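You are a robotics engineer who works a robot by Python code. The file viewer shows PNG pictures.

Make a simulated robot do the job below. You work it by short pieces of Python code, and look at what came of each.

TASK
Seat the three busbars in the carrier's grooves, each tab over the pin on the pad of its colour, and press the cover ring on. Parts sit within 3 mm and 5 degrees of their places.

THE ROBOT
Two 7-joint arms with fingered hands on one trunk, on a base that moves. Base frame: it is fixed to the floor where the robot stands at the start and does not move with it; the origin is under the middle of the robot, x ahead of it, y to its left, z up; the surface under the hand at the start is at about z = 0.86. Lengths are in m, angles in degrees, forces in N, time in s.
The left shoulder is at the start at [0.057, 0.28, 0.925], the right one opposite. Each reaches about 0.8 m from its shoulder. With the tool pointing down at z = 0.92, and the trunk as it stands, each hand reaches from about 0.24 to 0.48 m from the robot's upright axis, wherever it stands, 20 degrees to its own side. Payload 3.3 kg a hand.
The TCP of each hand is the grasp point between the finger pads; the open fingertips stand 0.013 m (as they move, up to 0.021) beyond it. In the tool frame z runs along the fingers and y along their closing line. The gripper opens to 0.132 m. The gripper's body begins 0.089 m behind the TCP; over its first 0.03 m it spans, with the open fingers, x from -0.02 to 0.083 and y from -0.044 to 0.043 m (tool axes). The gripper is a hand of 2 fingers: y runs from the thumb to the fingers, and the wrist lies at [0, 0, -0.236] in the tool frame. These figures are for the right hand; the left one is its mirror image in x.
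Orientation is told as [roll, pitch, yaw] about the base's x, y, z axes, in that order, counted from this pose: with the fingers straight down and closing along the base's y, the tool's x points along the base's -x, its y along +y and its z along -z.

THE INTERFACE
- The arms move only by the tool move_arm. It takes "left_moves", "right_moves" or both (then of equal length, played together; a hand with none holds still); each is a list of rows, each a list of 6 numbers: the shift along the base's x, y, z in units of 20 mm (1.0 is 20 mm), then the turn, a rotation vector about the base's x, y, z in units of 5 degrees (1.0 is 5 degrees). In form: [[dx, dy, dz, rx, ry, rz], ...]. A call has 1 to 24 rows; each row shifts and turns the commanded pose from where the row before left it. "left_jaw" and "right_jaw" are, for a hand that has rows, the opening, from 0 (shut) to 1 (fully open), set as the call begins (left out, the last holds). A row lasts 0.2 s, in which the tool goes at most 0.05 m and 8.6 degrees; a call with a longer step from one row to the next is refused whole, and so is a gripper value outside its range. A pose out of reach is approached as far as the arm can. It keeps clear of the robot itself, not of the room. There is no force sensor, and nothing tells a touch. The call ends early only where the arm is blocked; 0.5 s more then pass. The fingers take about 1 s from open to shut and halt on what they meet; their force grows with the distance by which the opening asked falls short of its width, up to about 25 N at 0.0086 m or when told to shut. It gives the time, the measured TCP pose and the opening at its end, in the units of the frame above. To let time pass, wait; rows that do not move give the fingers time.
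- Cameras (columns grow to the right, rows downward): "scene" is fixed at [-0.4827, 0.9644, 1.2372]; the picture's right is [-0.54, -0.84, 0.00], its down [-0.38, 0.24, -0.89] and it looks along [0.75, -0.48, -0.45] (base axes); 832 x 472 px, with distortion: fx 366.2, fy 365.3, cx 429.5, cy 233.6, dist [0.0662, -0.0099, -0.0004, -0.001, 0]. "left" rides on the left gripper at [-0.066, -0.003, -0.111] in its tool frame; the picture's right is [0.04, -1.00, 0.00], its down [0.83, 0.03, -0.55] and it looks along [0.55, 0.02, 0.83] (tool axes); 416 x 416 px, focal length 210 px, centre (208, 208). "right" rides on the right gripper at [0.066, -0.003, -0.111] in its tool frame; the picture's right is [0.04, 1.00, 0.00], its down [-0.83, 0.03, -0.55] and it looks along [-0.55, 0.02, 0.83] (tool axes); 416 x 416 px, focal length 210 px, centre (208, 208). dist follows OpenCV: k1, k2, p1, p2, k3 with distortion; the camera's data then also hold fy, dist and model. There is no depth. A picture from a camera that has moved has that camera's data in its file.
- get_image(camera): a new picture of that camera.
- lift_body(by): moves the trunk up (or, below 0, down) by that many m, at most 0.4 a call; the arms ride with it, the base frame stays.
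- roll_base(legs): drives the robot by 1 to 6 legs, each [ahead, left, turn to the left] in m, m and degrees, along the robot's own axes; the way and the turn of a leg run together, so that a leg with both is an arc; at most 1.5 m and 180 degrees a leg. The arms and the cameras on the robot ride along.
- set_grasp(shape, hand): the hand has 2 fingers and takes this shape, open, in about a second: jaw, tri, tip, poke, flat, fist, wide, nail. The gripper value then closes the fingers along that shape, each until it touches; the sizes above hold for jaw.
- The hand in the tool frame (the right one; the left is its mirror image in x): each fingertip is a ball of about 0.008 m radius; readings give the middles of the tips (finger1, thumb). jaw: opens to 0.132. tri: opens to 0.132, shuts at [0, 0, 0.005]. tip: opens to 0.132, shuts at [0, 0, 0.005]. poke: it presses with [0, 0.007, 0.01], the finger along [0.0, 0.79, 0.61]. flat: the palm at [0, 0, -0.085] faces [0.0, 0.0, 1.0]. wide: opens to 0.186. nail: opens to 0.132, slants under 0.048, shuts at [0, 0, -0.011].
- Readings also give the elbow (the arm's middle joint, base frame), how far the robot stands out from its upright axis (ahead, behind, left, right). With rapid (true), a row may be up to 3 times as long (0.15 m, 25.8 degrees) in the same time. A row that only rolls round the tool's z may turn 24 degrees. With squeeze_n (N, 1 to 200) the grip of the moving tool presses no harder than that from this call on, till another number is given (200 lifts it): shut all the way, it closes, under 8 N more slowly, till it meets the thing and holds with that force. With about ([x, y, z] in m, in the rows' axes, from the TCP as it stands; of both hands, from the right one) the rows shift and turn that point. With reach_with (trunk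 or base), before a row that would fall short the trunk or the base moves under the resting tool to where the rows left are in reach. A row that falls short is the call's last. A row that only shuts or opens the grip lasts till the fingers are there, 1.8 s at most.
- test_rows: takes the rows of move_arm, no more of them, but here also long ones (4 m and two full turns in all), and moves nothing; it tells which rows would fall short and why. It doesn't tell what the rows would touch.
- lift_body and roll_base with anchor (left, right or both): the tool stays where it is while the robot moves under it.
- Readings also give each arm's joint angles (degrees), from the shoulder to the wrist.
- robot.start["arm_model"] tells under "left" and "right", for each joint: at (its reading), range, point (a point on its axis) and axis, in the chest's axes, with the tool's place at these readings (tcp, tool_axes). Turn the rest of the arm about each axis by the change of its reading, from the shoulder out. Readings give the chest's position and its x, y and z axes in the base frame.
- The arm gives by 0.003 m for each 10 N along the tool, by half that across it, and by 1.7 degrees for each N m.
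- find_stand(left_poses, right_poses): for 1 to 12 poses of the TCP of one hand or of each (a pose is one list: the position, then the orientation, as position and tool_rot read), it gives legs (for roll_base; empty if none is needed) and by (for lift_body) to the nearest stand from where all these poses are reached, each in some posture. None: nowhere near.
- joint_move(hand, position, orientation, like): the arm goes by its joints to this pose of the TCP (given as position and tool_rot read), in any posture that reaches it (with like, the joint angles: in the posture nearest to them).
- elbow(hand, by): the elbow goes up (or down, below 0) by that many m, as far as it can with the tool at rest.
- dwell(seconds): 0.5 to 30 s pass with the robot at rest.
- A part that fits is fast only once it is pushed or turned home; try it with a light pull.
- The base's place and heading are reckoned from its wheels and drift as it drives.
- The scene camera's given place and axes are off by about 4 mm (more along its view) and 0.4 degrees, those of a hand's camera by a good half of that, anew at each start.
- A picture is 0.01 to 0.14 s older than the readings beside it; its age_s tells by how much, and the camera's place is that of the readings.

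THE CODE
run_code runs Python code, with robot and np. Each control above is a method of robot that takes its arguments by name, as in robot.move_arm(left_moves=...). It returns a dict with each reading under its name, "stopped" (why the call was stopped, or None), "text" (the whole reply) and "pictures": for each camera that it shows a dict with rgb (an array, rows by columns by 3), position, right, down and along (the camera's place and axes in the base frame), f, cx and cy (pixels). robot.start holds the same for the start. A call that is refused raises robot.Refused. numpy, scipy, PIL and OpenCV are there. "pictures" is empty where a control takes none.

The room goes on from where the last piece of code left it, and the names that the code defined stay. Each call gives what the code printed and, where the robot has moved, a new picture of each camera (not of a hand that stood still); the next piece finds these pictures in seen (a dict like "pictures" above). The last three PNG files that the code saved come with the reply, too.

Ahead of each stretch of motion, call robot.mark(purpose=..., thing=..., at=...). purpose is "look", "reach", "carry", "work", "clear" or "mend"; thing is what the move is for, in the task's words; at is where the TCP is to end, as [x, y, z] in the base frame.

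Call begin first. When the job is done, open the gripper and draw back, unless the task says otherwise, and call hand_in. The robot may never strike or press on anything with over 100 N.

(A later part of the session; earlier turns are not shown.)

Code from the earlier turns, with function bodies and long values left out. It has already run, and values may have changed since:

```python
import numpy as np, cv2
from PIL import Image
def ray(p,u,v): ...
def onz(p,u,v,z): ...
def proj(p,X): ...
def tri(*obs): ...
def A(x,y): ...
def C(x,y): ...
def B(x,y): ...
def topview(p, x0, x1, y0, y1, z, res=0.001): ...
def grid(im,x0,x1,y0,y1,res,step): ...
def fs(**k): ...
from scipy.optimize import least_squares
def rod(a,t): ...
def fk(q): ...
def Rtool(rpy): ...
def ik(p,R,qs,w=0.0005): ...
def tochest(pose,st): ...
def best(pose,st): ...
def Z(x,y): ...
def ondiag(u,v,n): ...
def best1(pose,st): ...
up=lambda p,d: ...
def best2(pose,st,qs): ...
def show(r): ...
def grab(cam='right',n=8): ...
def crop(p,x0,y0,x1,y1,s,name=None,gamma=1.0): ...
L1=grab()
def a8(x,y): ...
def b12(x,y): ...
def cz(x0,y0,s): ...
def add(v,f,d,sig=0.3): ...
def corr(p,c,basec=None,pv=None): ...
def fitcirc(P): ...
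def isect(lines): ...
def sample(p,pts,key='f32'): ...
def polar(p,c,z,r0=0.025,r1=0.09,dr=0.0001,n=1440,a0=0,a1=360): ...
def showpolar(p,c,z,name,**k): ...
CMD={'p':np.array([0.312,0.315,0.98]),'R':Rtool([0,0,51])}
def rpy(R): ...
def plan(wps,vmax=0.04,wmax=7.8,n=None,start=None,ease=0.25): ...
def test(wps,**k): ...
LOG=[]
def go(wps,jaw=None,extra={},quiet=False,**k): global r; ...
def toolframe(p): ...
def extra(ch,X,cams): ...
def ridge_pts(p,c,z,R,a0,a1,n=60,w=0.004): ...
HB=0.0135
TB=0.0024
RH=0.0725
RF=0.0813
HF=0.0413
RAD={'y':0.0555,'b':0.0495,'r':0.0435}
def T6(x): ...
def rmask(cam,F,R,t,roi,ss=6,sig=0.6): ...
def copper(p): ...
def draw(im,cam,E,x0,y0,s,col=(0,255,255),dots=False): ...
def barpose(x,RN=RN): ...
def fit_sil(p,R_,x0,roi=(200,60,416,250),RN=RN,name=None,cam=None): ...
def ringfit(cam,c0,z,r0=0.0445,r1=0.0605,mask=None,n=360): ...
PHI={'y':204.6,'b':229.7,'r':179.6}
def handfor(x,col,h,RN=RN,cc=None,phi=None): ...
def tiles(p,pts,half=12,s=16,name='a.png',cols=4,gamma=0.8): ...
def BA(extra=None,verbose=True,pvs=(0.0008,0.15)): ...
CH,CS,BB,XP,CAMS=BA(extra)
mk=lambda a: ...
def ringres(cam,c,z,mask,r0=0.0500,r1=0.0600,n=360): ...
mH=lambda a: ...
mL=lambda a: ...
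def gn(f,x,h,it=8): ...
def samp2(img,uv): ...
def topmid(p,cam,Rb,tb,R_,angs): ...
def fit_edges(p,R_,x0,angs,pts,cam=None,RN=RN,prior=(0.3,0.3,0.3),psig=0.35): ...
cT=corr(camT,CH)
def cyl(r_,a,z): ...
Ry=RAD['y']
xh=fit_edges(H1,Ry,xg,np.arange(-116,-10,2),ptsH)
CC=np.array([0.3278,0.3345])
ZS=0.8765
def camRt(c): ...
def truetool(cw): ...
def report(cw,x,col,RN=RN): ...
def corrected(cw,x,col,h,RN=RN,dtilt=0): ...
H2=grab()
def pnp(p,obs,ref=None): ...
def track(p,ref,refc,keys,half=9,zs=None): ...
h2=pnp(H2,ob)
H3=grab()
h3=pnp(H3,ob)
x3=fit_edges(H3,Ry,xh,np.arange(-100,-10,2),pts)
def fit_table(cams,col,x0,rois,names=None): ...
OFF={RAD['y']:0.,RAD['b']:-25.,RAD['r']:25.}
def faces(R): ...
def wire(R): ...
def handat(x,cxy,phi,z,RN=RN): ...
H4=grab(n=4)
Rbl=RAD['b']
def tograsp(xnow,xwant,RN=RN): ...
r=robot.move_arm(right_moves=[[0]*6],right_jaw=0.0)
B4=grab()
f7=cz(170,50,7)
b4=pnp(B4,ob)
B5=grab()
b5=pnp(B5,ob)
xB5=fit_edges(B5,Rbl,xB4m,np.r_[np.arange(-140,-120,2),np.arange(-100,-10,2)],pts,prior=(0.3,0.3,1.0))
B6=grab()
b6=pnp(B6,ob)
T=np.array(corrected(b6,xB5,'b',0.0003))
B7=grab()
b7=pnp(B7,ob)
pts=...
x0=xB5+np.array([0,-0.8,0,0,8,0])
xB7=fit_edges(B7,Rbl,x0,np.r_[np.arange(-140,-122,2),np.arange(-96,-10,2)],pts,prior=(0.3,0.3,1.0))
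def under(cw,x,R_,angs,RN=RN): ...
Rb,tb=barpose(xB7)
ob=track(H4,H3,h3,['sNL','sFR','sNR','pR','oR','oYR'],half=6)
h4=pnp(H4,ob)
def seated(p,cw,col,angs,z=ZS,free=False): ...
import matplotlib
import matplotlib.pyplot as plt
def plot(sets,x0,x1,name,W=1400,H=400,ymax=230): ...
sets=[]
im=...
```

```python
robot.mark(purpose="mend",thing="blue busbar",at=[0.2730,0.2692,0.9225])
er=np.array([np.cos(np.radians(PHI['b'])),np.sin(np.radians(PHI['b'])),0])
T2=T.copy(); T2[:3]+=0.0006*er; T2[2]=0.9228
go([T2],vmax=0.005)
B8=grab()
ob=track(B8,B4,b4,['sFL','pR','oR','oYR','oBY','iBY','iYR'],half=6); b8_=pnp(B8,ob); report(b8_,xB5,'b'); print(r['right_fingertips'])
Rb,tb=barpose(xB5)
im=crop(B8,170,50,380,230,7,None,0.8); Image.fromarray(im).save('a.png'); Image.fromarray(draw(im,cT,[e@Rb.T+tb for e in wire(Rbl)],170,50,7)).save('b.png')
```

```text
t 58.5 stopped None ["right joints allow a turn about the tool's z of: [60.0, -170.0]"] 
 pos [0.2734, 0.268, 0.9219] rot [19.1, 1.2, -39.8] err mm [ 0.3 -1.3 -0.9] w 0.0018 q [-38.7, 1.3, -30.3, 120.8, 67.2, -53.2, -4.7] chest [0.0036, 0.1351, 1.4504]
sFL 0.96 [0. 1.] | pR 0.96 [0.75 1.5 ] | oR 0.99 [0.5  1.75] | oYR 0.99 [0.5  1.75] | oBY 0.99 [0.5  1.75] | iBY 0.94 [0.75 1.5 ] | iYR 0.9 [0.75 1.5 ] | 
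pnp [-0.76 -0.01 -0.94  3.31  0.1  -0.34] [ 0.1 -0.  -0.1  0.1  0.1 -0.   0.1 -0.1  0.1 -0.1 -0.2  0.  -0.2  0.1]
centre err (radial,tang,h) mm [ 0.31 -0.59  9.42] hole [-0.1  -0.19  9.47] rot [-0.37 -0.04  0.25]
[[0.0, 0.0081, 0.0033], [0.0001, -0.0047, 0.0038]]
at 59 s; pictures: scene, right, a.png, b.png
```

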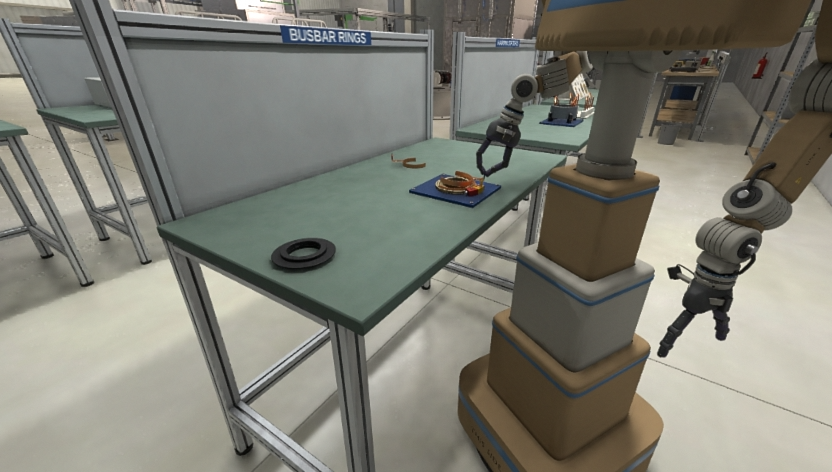

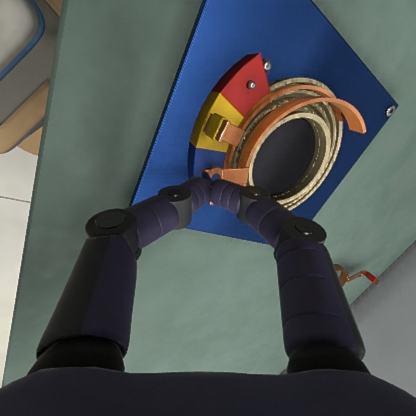

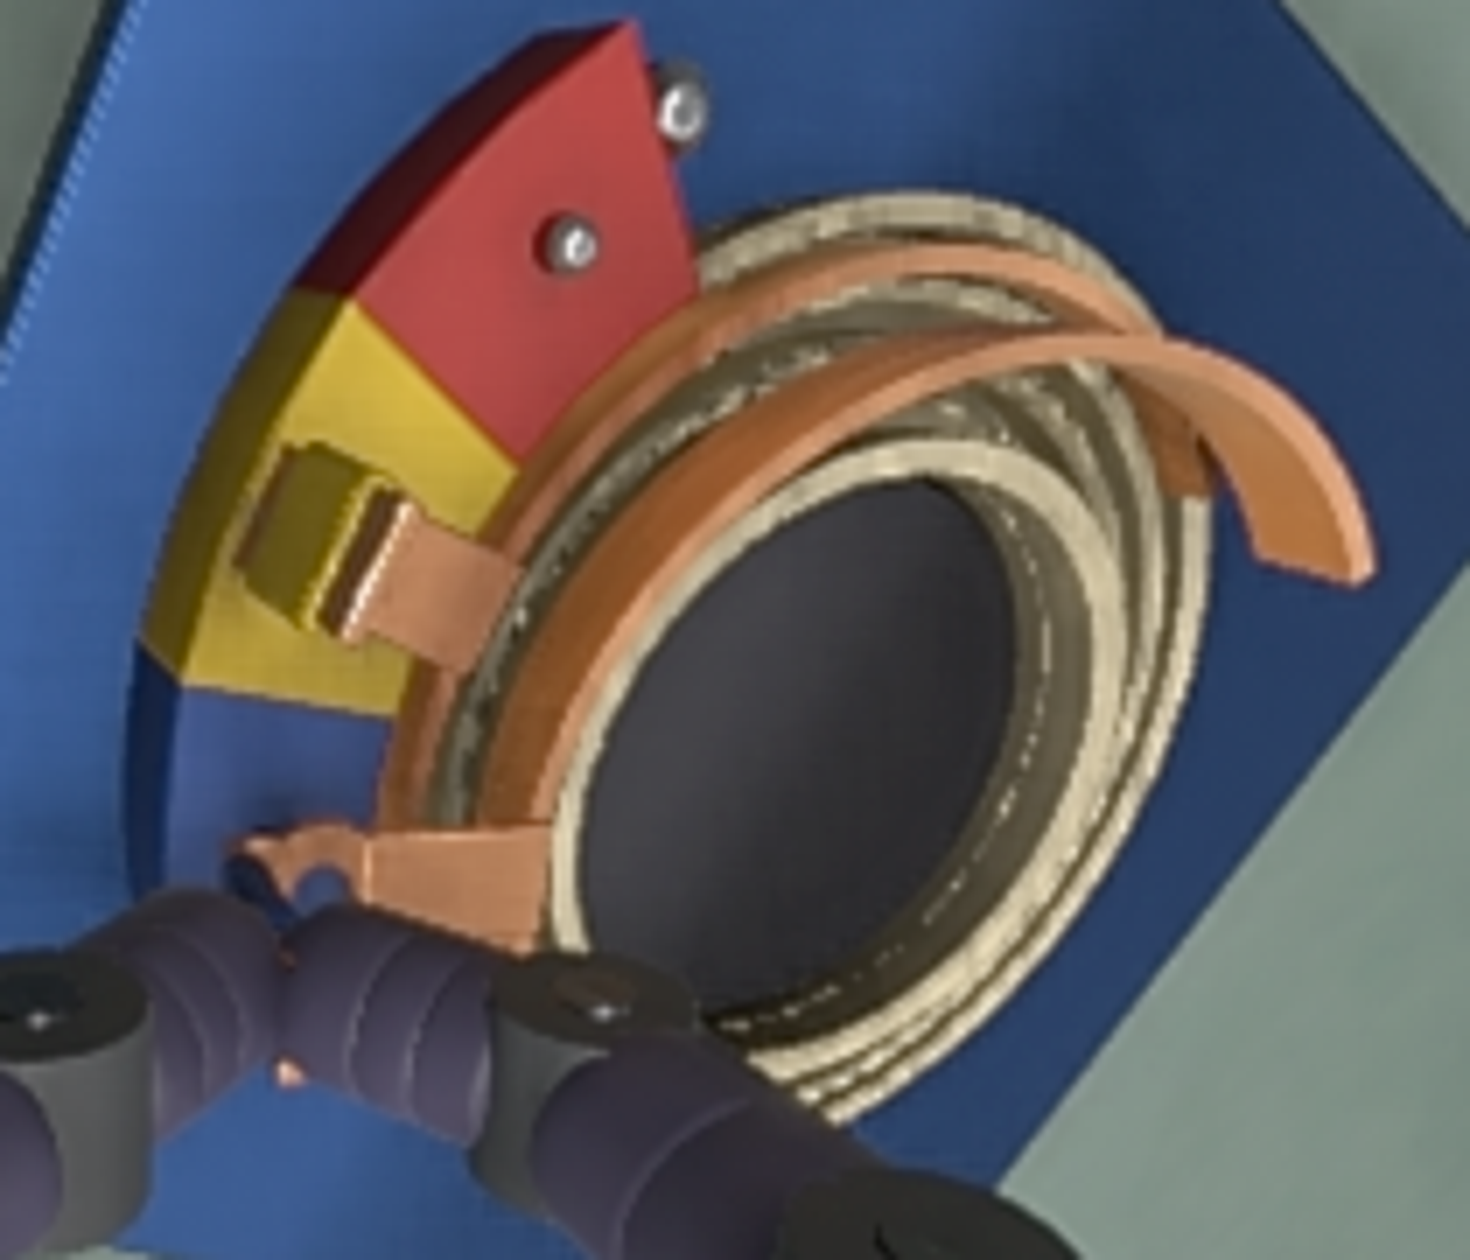

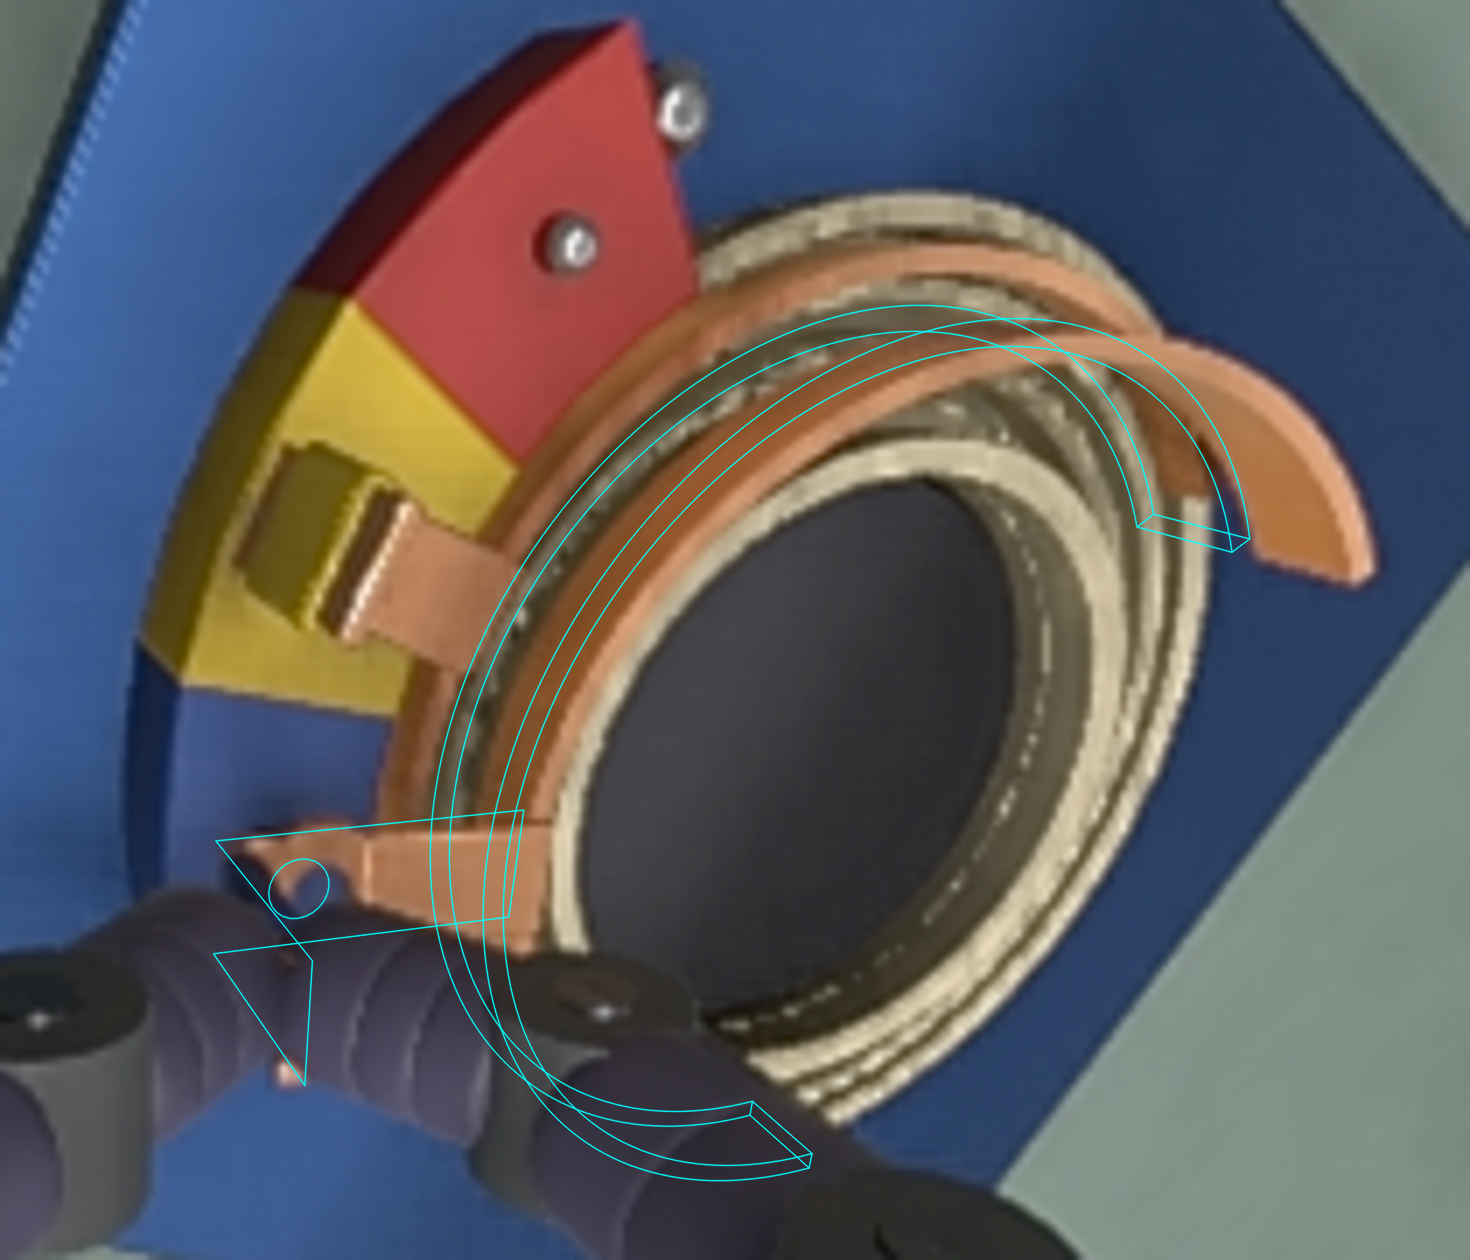

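```python
RAD['b']=Rbl=0.04965; RAD['r']=0.0438; OFF[RAD['b']]=-25.; OFF[RAD['r']]=25.
pts=[(cyl(Rbl,-145,HB),f7(1367,582)),(cyl(Rbl-TB/2,-145,0),f7(1256,556)),(np.array([Rbl-TB/2,-0.006,HB+0.002]),f7(553,827)),(np.array([RF,0.006,HF]),f7(288,1085)),(np.array([RH,0,HB+0.002]),f7(320,896))]
xB8=fit_edges(B8,Rbl,xB7,np.r_[np.arange(-140,-10,2)],pts,prior=(0.3,0.3,1.0)); print(xB8); report(b8_,xB8,'b'); under(b8_,xB8,Rbl,[-145,-110,-80,-50,-25,0,25,50,95])
seated(B8,b8_,'y',np.r_[np.arange(-80,-10,2)])
# overlay in the scene camera, with its offset taken from the seated yellow flag
SC10=grab('scene'); scC=corr(SC10,CS); pt,Rt=truetool(b8_); Rb,tb=barpose(xB8)
Rd=rod([0,0,1],np.radians(PHI['y']))
im=crop(SC10,420,150,500,205,16,None); im=draw(im,scC,[(e@Rb.T+tb)@Rt.T+pt for e in wire(Rbl)],420,150,16); im=draw(im,scC,[e@Rd.T+np.r_[CC,ZS] for e in wire(Ry)][6:7],420,150,16,(255,0,255)); Image.fromarray(im).save('a.png')
T=np.array(corrected(b8_,xB8,'b',0.0100)); T[:3]+=0.0003*er; print(np.round(T,4)); test([T],n=3)
```

```text
n 58 thick 0.0023 rms px 0.18240681073468892 pts [-0.1 -0.3  0.2  0.3  0.1 -0.2  0.   0.4 -0.3 -0.3] sd [0.45 0.14 0.76 0.52 0.26 0.27]
[  0.7878   2.1404   5.0483   1.5678 -12.3019  -0.2446]
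centre err (radial,tang,h) mm [-2.59 -0.08 19.48] hole [-1.89 -0.   10.68] rot [0.04 6.9  0.07]
-145 r 51.59 z 900.85 | -110 r 50.62 z 897.99 | -80 r 49.33 z 894.91 | -50 r 47.94 z 892.12 | -25 r 47.06 z 890.56 | 0 r 46.70 z 890.02 | 25 r 46.99 z 890.59 | 50 r 47.83 z 892.18 | 95 r 49.86 z 896.54 | 
30 centre off (rad,tan) mm [-0.05 -0.15] rms 0.16 [(-80, np.float64(55.6)), (-70, np.float64(55.7)), (-59, np.float64(55.9)), (-46, np.float64(55.2)), (-29, np.float64(55.4)), (-20, np.float64(55.6))]
[  0.2736   0.2699   0.9237  12.1989   1.1902 -39.906 ]
3 rows; max step 0.5391438512376787 mm 3.0658498991251304 deg | every row is in reach
right fingertips at the last pose, as now bent (base frame): [[0.279, 0.277, 0.922], [0.271, 0.267, 0.919]]
at 59 s; pictures: scene, a.png
```

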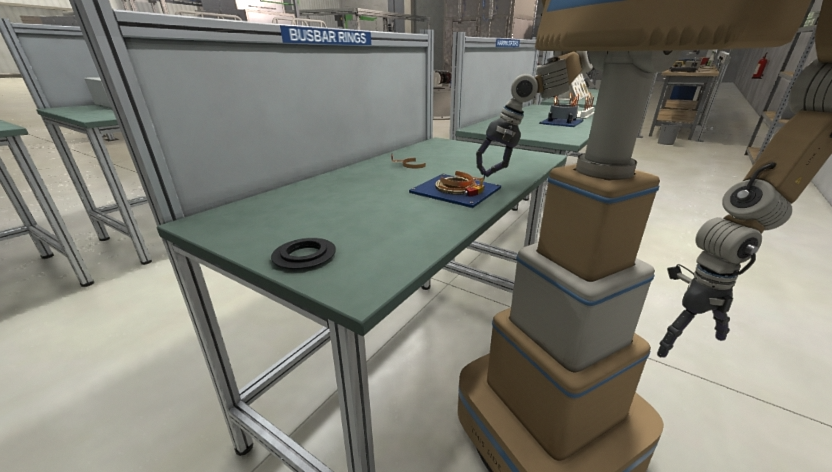

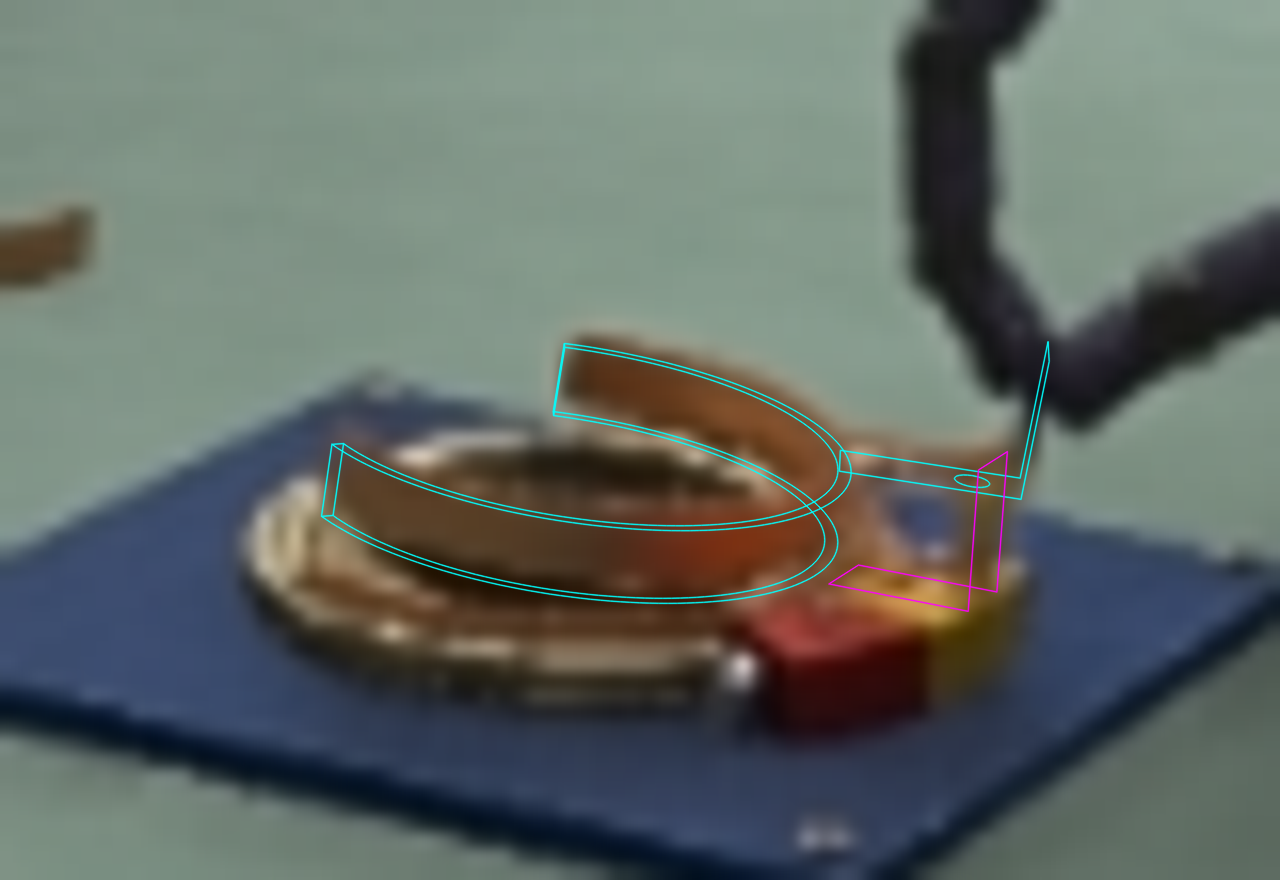

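```python
go([T],n=4)
B9=grab()
ob=track(B9,B4,b4,['sFL','pR','oR','oYR','oBY','iBY','iYR'],half=6); b9=pnp(B9,ob); report(b9,xB8,'b'); print(r['right_fingertips'])
Rb,tb=barpose(xB8)
im=crop(B9,170,50,380,230,7,None,0.8); Image.fromarray(im).save('a.png'); Image.fromarray(draw(im,cT,[e@Rb.T+tb for e in wire(Rbl)],170,50,7)).save('b.png')
```

```text
t 59.6 stopped None ["right joints allow a turn about the tool's z of: [10.0, -160.0]"] 
 pos [0.2745, 0.2705, 0.9227] rot [12.6, 1.4, -39.7] err mm [ 0.9  0.6 -1. ] w 0.002 q [-35.5, -4.8, -22.5, 122.5, 71.7, -63.0, -19.3] chest [0.004, 0.1363, 1.4487]
pR 0.98 [1.75 1.  ] | oR 0.99 [1.75 1.25] | oYR 0.99 [1.75 1.25] | oBY 0.96 [2. 1.] | iBY 0.96 [1.75 1.  ] | iYR 0.97 [1.75 1.  ] | 
pnp [-1.11 -0.45 -0.26  0.32  1.24 -2.6 ] [ 0.   0.1  0.  -0.   0.1 -0.  -0.1  0.  -0.  -0.1 -0.  -0. ]
centre err (radial,tang,h) mm [ 0.4  -0.81 11.34] hole [ 0.03 -0.85 11.16] rot [ 0.07  0.14 -0.02]
[[0.0, 0.0081, 0.0033], [0.0001, -0.0047, 0.0038]]
at 60 s; pictures: scene, right, a.png, b.png
```

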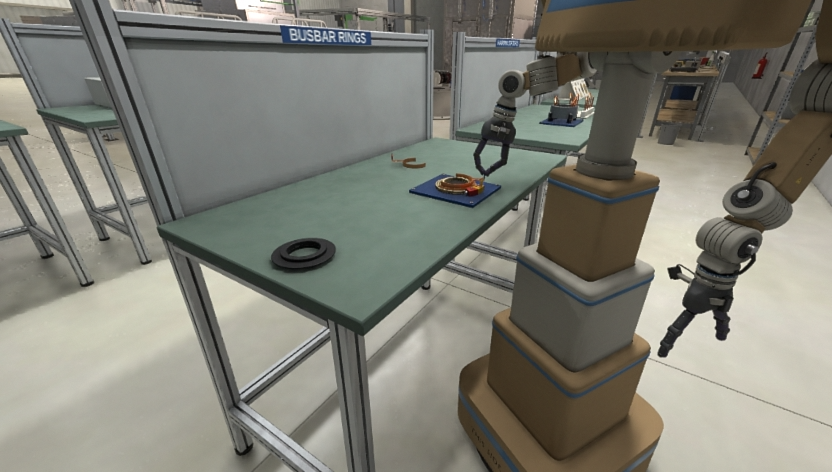

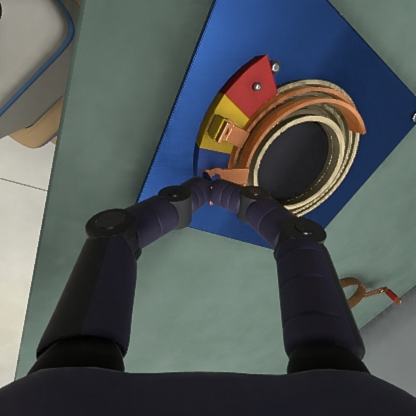

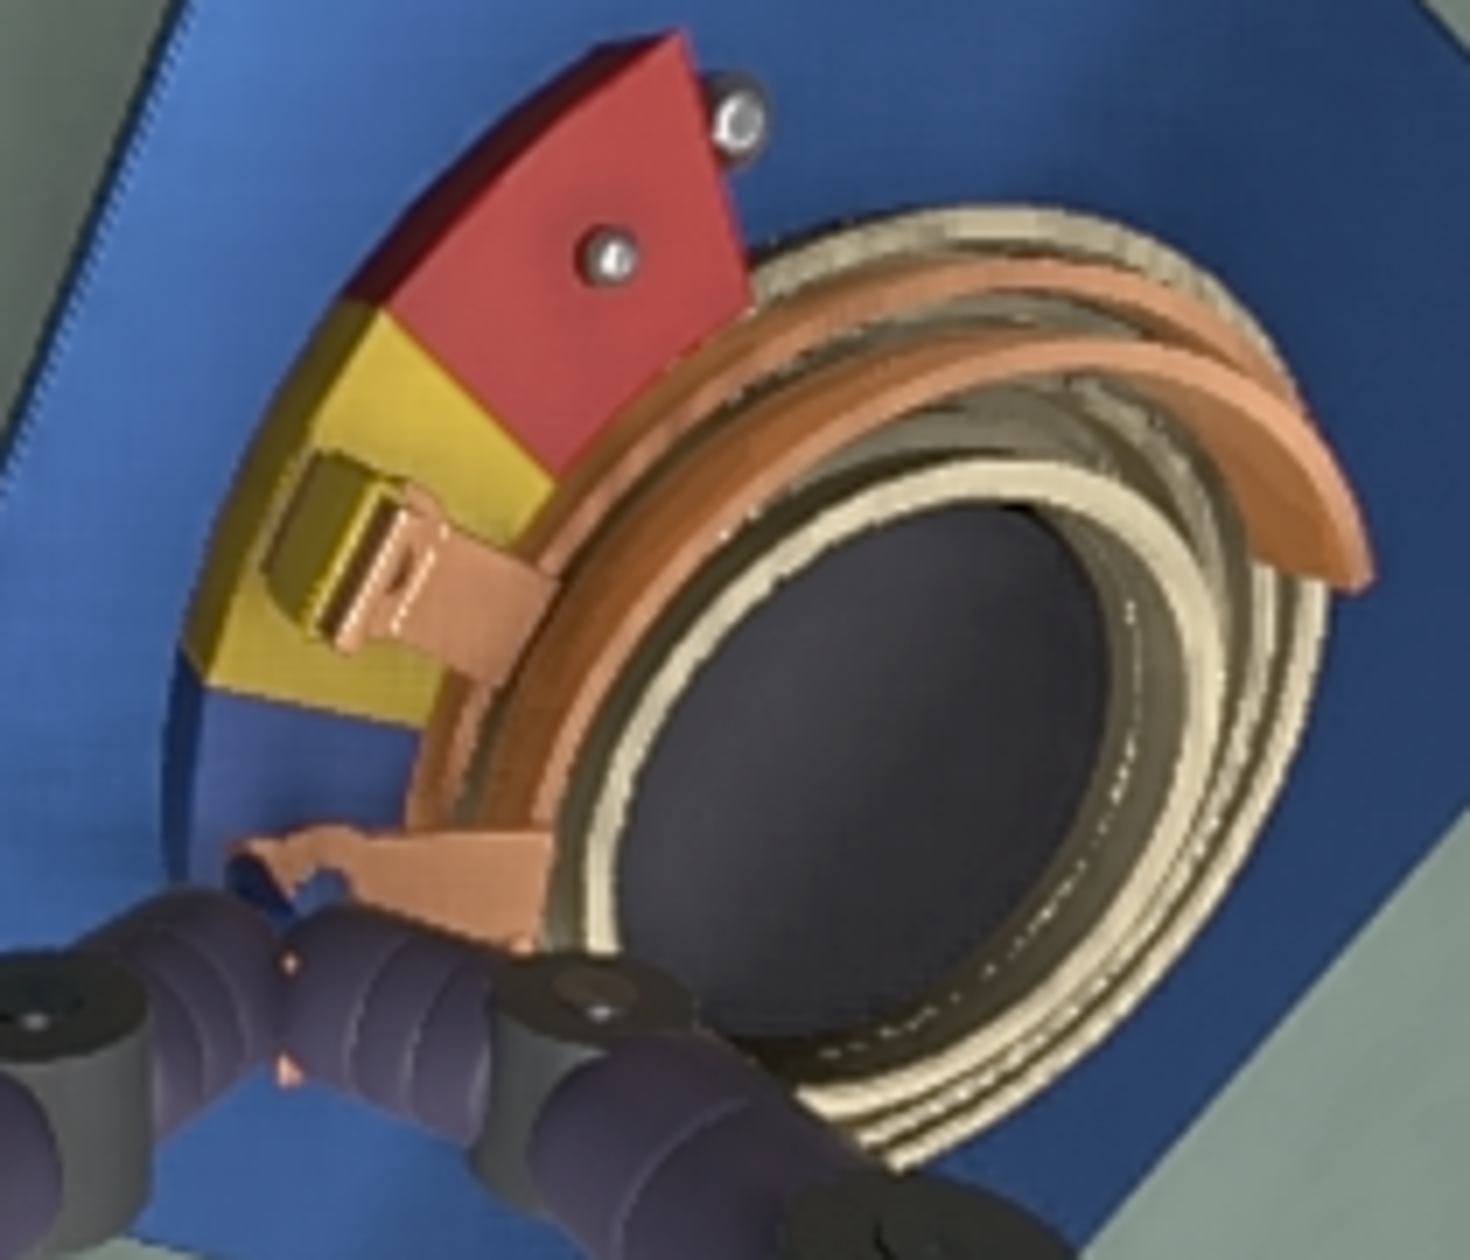

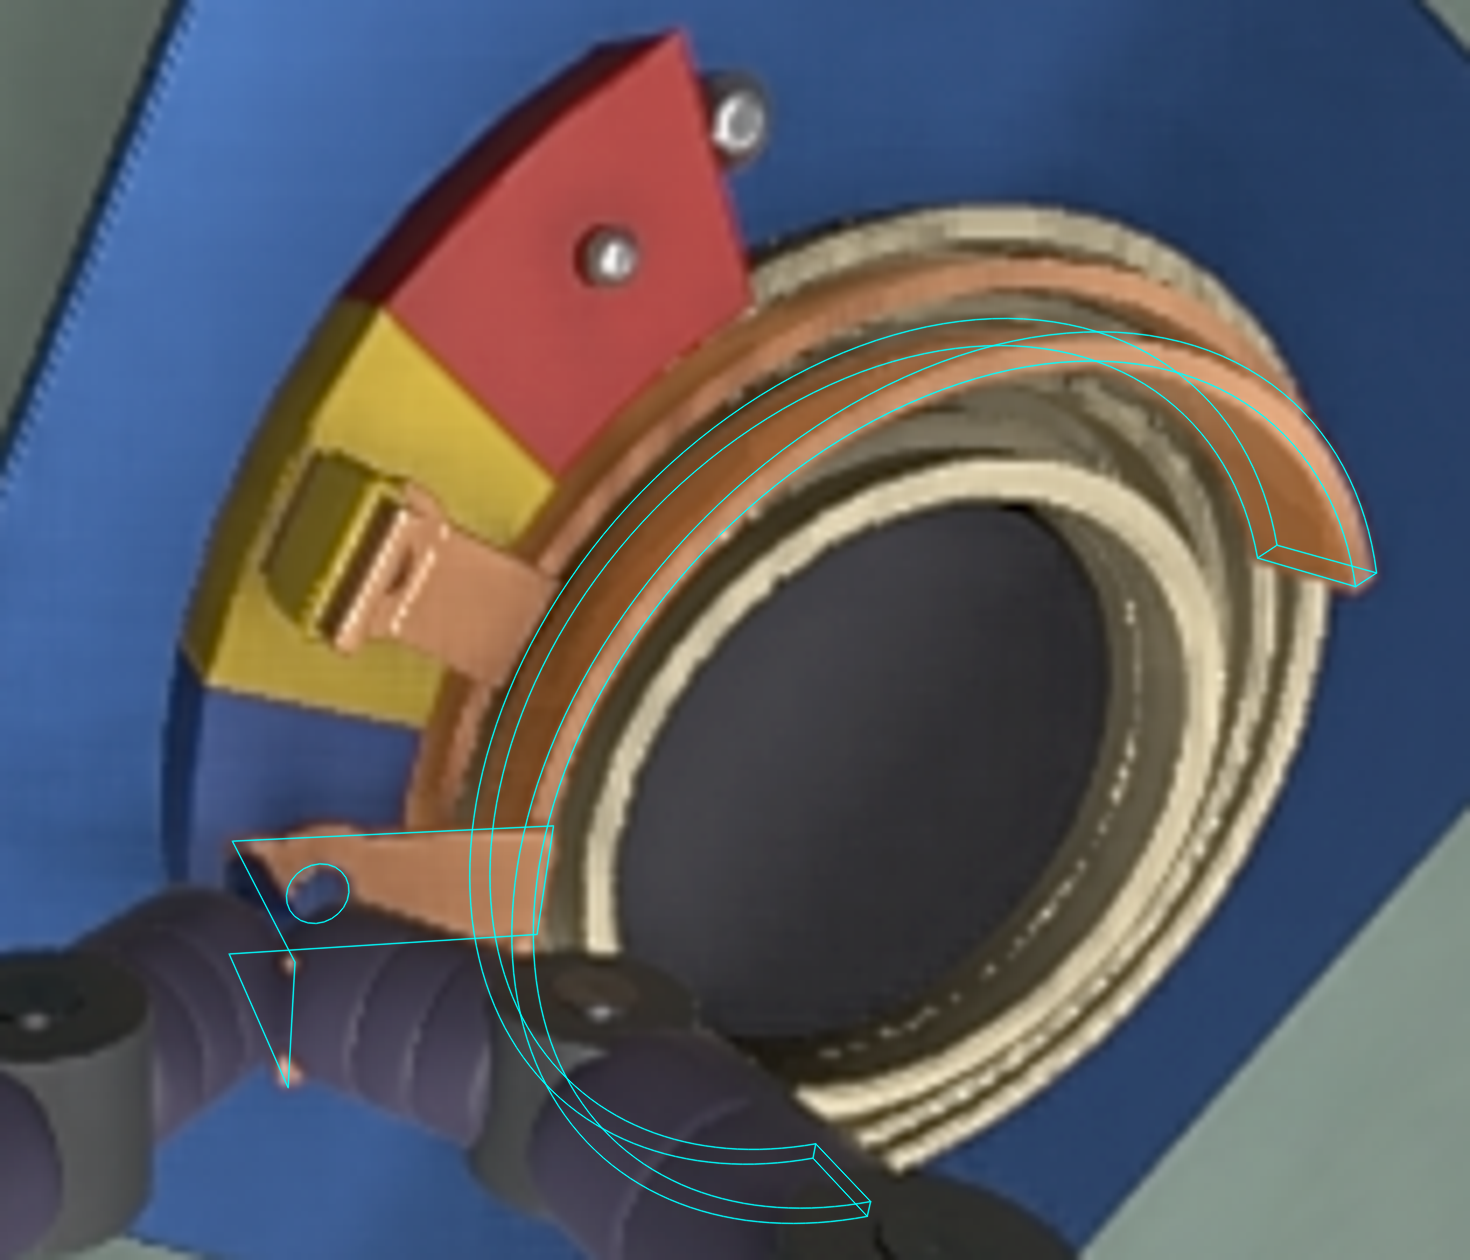

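```python
def hubpts(p,cw,angs,z,rm,w=0.0035):
    lum=p['f32'].mean(2).astype(np.float32); ds=np.linspace(-w,w,71); out=[]
    for a in np.radians(angs):
        uv=proj(cw,np.stack([CC[0]+(rm+ds)*np.cos(a),CC[1]+(rm+ds)*np.sin(a),np.full(71,z)],1))
        s=samp2(lum,uv[None])[0]; g=np.gradient(s); i=np.argmax(g[:40])
        if 0<i<39 and g[i]>1.5: out.append((a,uv[i]))
    return out
def circres(cw,E,rr,z,c=None):
    c=CC if c is None else c
    aa=np.array([e[0] for e in E]); uv=np.array([e[1] for e in E]); rg=lambda a:proj(cw,np.stack([c[0]+rr*np.cos(a),c[1]+rr*np.sin(a),np.full(len(a),z)],1))
    q=rg(aa); t=rg(aa+1e-3)-q; t/=np.linalg.norm(t,axis=1)[:,None]; d=uv-q; return d[:,0]*t[:,1]-d[:,1]*t[:,0]
HV=[(L1,CAMS['L1'],np.arange(0,360,4)),(H2,h2,np.arange(-50,230,4)),(H4,h4,np.arange(-30,200,4)),(B7,b7,np.arange(-25,235,4)),(B6,b6,np.arange(-25,235,4))]
hz,hr=0.8935,0.0365
for it in range(2):
    EE=[hubpts(p,cw,an,hz,hr+0.0015) for p,cw,an in HV]
    s=least_squares(lambda x:np.concatenate([circres(cw,E,x[0]*1e-3,x[1]*1e-3,x[2:]*1e-3) for (p,cw,an),E in zip(HV,EE)]),[hr*1e3,hz*1e3,*CC*1e3],loss='soft_l1',f_scale=0.3); hr,hz=s.x[:2]*1e-3; print(s.x,s.fun.std(),[len(E) for E in EE])
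print([np.round([circres(cw,E,hr,hz,s.x[2:]*1e-3).mean(),circres(cw,E,hr,hz,s.x[2:]*1e-3).std()],2) for (p,cw,an),E in zip(HV,EE)])
HC=s.x[2:]*1e-3
def pnp2(p,obs,angs):
    cw=pnp(p,obs); ks=list(obs); X=np.array([XP[k] for k in ks]); uv=np.array([obs[k] for k in ks]); E=hubpts(p,cw,angs,hz,hr+0.0015)
    def f(v):
        c=corr(p,CH,None,v*1e-3); return np.r_[((proj(c,X)-uv)/0.2).ravel(),circres(c,E,hr,hz,HC)/0.6,v[:3]/1.5,v[3:]/3.]
    s=least_squares(f,np.zeros(6),loss='soft_l1'); print('pnp2',np.round(s.x,2),len(E),np.round(s.fun[2*len(ks):-6].std()*.6,2)); return corr(p,CH,None,s.x*1e-3)
b9=pnp2(B9,ob,np.arange(-25,235,4))
pts=[(cyl(Rbl,-145,HB),f7(1364,587)),(cyl(Rbl-TB/2,-145,0),f7(1254,560)),(np.array([Rbl-TB/2,-0.006,HB+0.002]),f7(554,832)),(np.array([RF,0.006,HF]),f7(288,1084)),(np.array([RH,0,HB+0.002]),f7(319,897))]
xB9=fit_edges(B9,Rbl,xB8,np.r_[np.arange(-140,-126,2),np.arange(-96,-10,2)],pts,prior=(0.3,0.3,1.0)); print(xB9); report(b9,xB9,'b'); under(b9,xB9,Rbl,[-145,-110,-80,-50,-25,0,25,50,95])
seated(B9,b9,'y',np.r_[np.arange(-80,-10,2)])
```

```text
[ 35.9861 892.2462 327.8471 334.5129] 0.46981551206054595 [87, 52, 48, 50, 47]
[ 35.7765 891.5383 327.9531 334.7928] 0.324669284858281 [90, 70, 57, 64, 65]
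[array([-0.27,  0.39]), array([0.13, 0.22]), array([0.15, 0.2 ]), array([0.08, 0.27]), array([-0.05,  0.21])]
pnp [-1.11 -0.45 -0.26  0.32  1.24 -2.6 ] [ 0.   0.1  0.  -0.   0.1 -0.  -0.1  0.  -0.  -0.1 -0.  -0. ]
pnp2 [-1.11 -0.48 -0.27  0.33  1.07 -2.  ] 65 0.23
n 43 thick 0.0024000000000000002 rms px 0.12000637265565536 pts [-0.  -0.1  0.2  0.7  0.1 -0.4  0.3  0.6  0.1 -0. ] sd [0.43 0.14 0.7  0.67 0.28 0.24]
[  0.5704   2.346    5.2108   2.0469 -12.2504  -0.4287]
centre err (radial,tang,h) mm [ 0.11 -0.14 11.29] hole [-0.25 -0.47 11.05] rot [ 0.52  0.19 -0.16]
-145 r 49.64 z 887.67 | -110 r 49.74 z 887.43 | -80 r 49.80 z 887.32 | -50 r 49.82 z 887.34 | -25 r 49.81 z 887.46 | 0 r 49.76 z 887.63 | 25 r 49.69 z 887.83 | 50 r 49.62 z 888.03 | 95 r 49.50 z 888.26 | 
30 centre off (rad,tan) mm [-0.09 -0.16] rms 0.12 [(-80, np.float64(55.5)), (-70, np.float64(55.5)), (-59, np.float64(55.8)), (-48, np.float64(55.6)), (-29, np.float64(55.4)), (-20, np.float64(55.4))]
at 60 s; pictures: none, as the robot has not moved
```

```python
robot.mark(purpose="carry",thing="blue busbar",at=[0.2734,0.2697,0.913])
cur=np.array([*CMD['p'],*rpy(CMD['R'])]); T=cur.copy(); T[:3]+=0.0003*er; T[2]-=0.0068
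go([T],n=4)
B10=grab()
ob=track(B10,B9,b9,['pR','oR','oYR','oBY','iBY','iYR'],half=6); b10=pnp2(B10,ob,np.arange(-25,235,4)); report(b10,xB9,'b'); print(r['right_fingertips'])
Rb,tb=barpose(xB9)
im=crop(B10,170,50,380,230,7,None,0.8); Image.fromarray(im).save('a.png'); Image.fromarray(draw(im,cT,[e@Rb.T+tb for e in wire(Rbl)],170,50,7)).save('b.png')
```

```text
t 60.4 stopped None ["right joints allow a turn about the tool's z of: [10.0, -360.0]"] 
 pos [0.273, 0.2704, 0.9163] rot [12.0, 1.2, -39.7] err mm [-0.4  0.7 -0.6] w 0.002 q [-35.5, -4.4, -21.9, 121.0, 68.6, -63.5, -16.1] chest [0.0042, 0.136, 1.4486]
pR 0.98 [2.25 3.25] | oR 1.0 [2. 4.] | oYR 1.0 [2.75 3.25] | oBY 0.99 [3. 2.] | iBY 0.97 [2.25 1.75] | iYR 0.99 [2.   2.25] | 
pnp [-2.67 -0.55  1.02  0.13  0.12 -1.12] [-0.1 -0.   0.   0.  -0.  -0.1 -0.1 -0.   0.1 -0.   0.1  0.2]
pnp2 [-2.66 -0.6   0.99  0.36  0.06 -0.76] 65 0.19
centre err (radial,tang,h) mm [ 0.86 -0.31  4.72] hole [ 0.4  -0.68  5.06] rot [ 0.66 -0.27 -0.17]
[[0.0, 0.0081, 0.0033], [0.0001, -0.0047, 0.0038]]
at 60 s; pictures: scene, right, a.png, b.png
```

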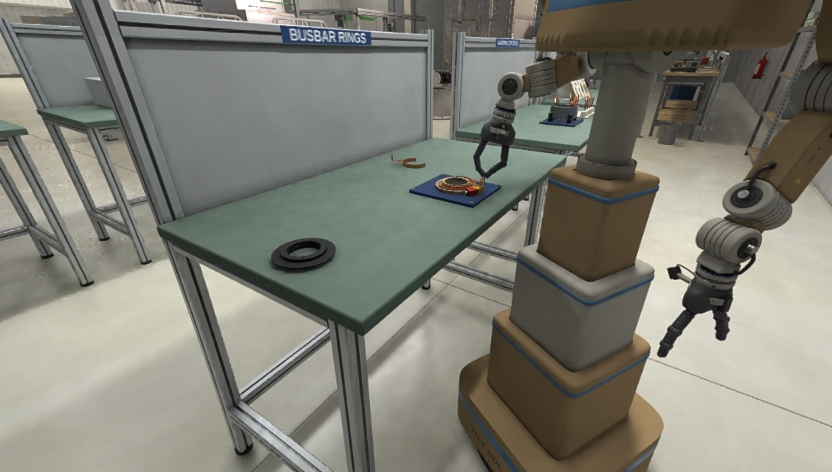

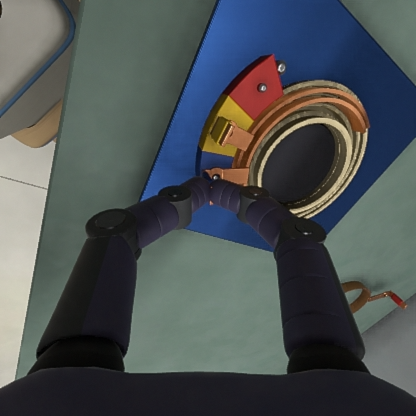

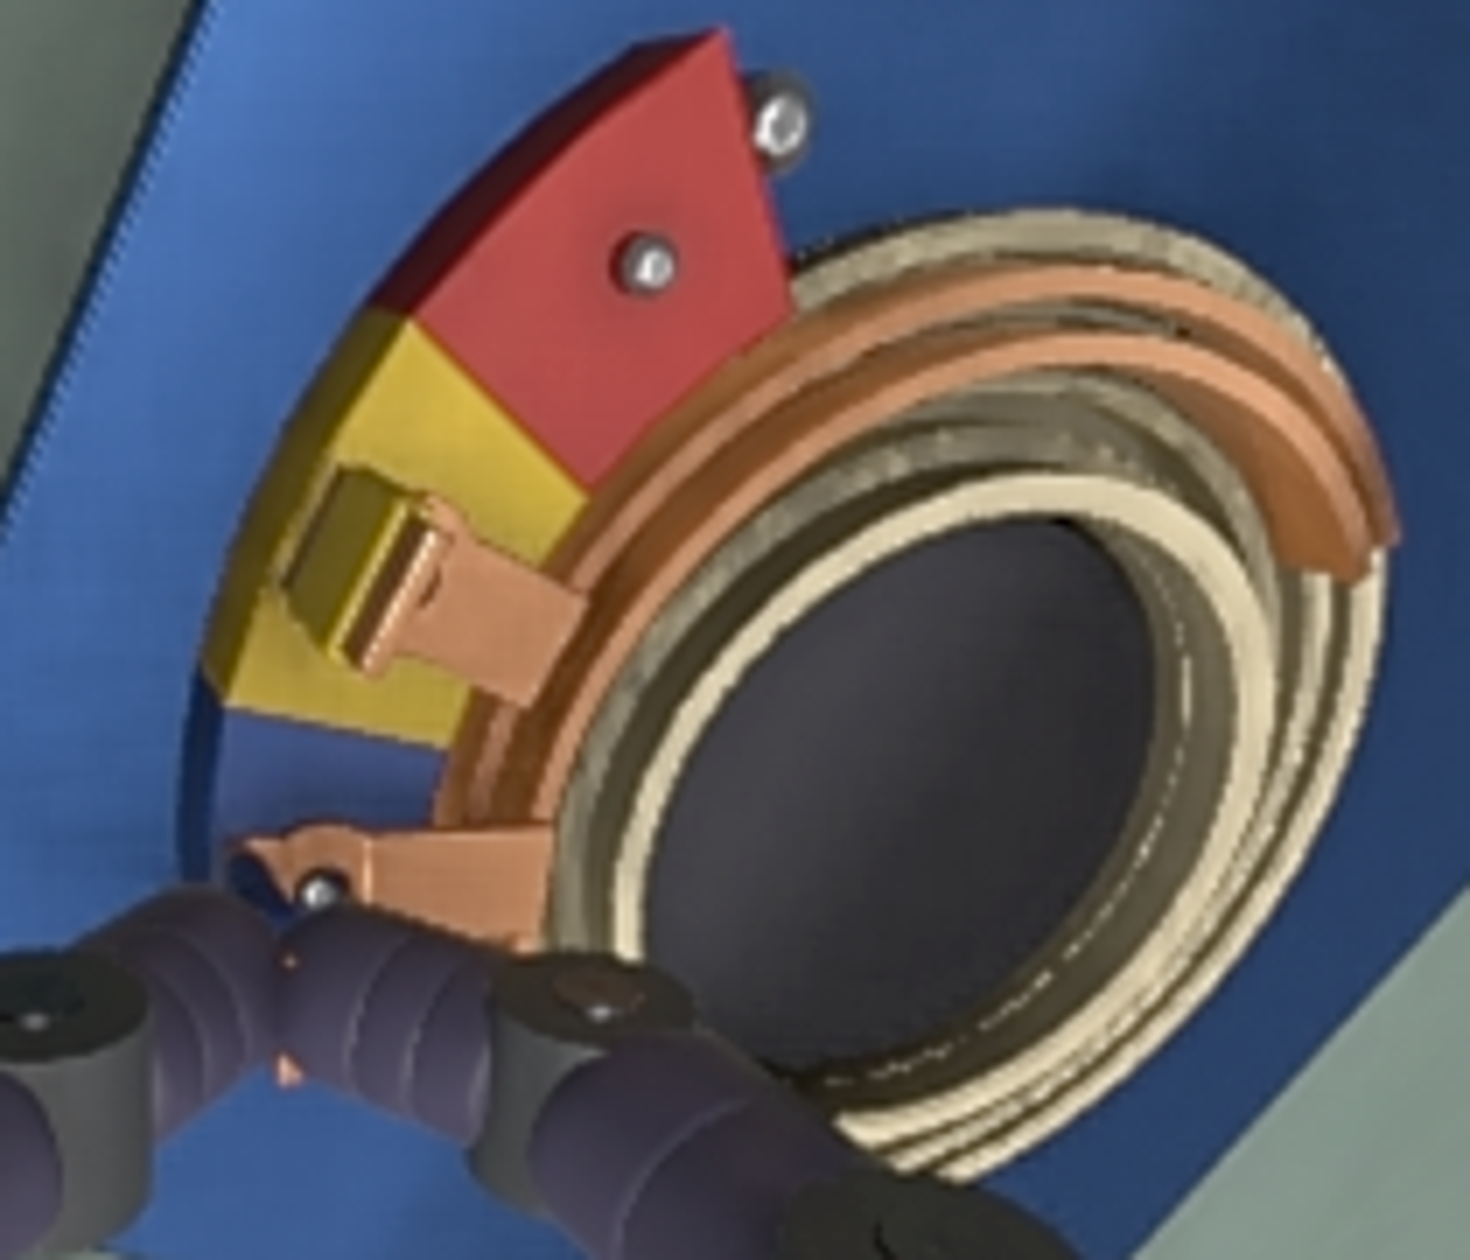

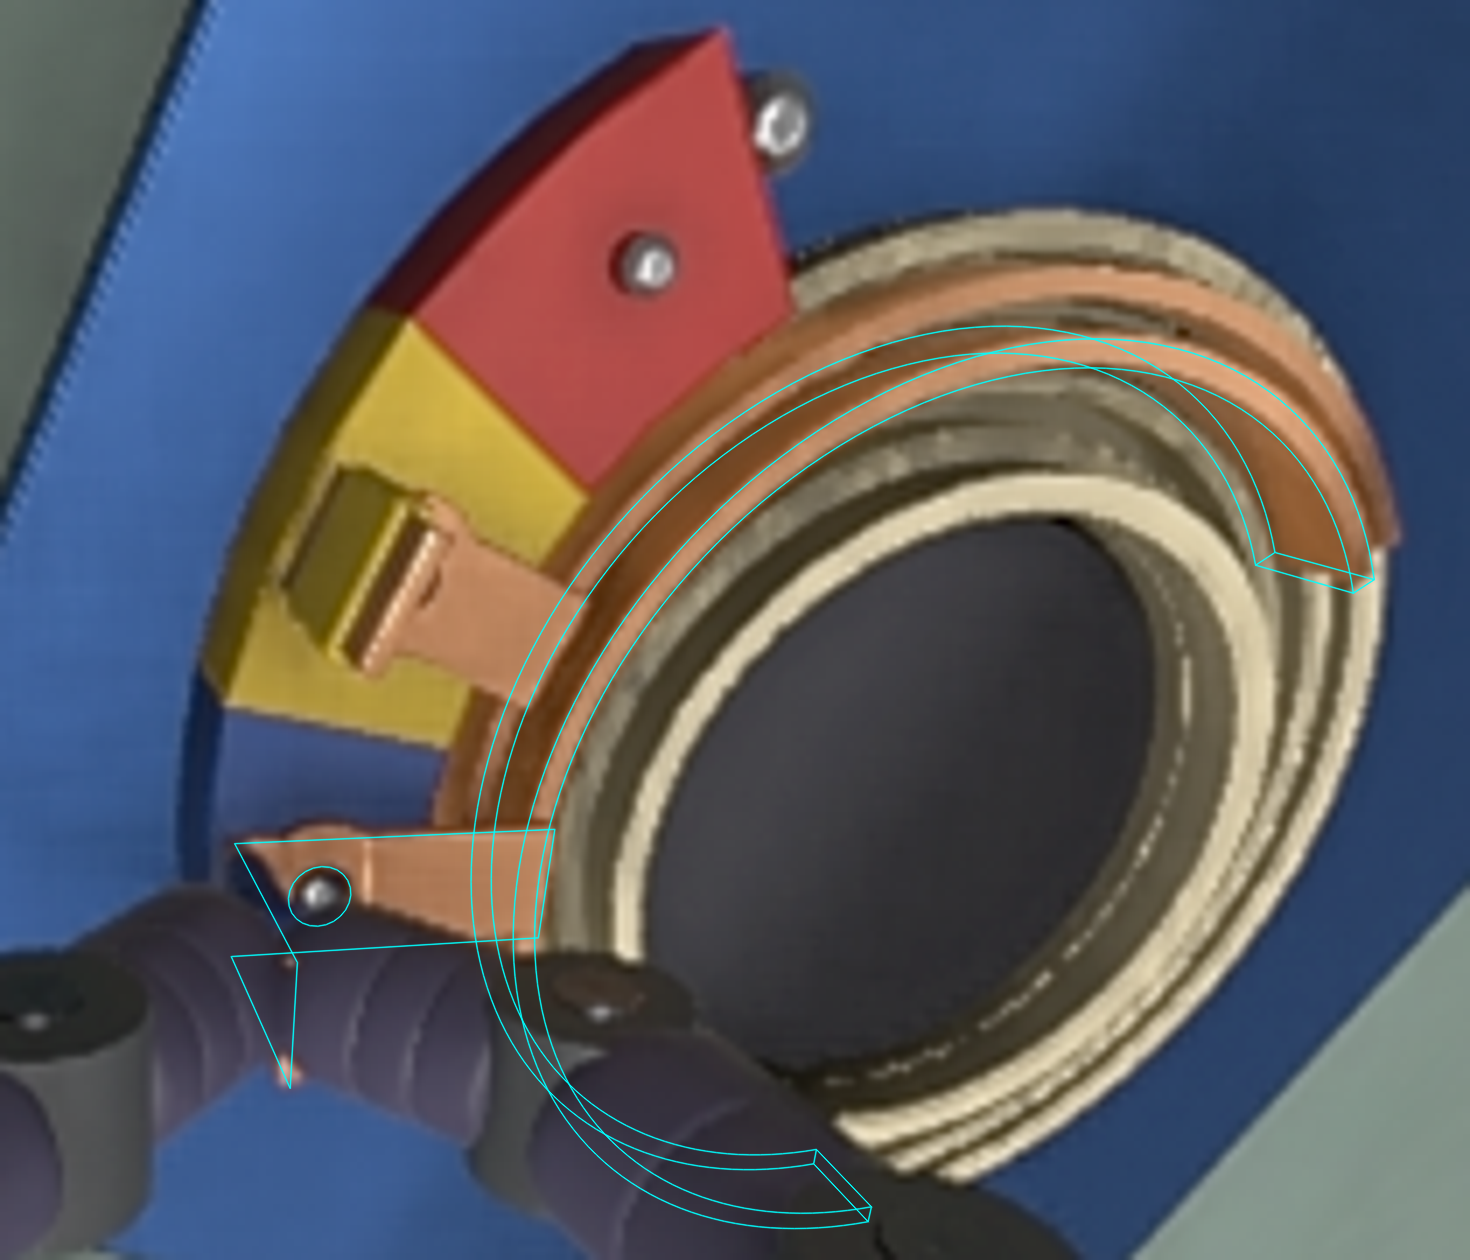

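```python
T=np.array([*CMD['p'],*rpy(CMD['R'])]); T[:3]-=0.0003*er; T[2]-=0.0046
go([T],n=3)
B11=grab()
ob=track(B11,B9,b9,['pR','oR','oYR','oBY','iBY','iYR'],half=6); b11=pnp2(B11,ob,np.arange(-25,235,4)); report(b11,xB9,'b'); print(r['right_fingertips'])
im=crop(B11,170,50,380,230,7,None,0.8); Image.fromarray(im).save('a.png'); Image.fromarray(draw(im,cT,[e@Rb.T+tb for e in wire(Rbl)],170,50,7)).save('b.png')
SC11=grab('scene'); crop(SC11,420,155,510,205,15,'c.png');
```

```text
t 61.3 stopped None ["right joints allow a turn about the tool's z of: [10.0, -360.0]"] 
 pos [0.2735, 0.2701, 0.9135] rot [12.0, 1.3, -39.7] err mm [-0.1  0.2  1.2] w 0.002 q [-36.1, -3.9, -21.3, 120.3, 64.8, -63.4, -12.4] chest [0.0038, 0.136, 1.4487]
pR 0.98 [1.5 0. ] | oR 0.99 [1.5 0. ] | oYR 1.0 [1.5 0. ] | oBY 0.99 [1.25 0.  ] | iBY 0.97 [1.25 0.  ] | iYR 0.99 [1.25 0.  ] | 
pnp [-0.47 -0.63 -0.16 -0.17  0.18  0.07] [-0.   0.   0.   0.  -0.1 -0.   0.  -0.  -0.  -0.   0.1  0. ]
pnp2 [-0.28 -0.41 -0.14 -1.28  1.77 -1.19] 65 0.18
centre err (radial,tang,h) mm [0.58 0.07 0.33] hole [ 0.09 -0.21  0.81] rot [ 0.62 -0.38 -0.11]
[[0.0, 0.0081, 0.0033], [0.0001, -0.0047, 0.0038]]
at 61 s; pictures: scene, right, a.png, b.png, c.png
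```

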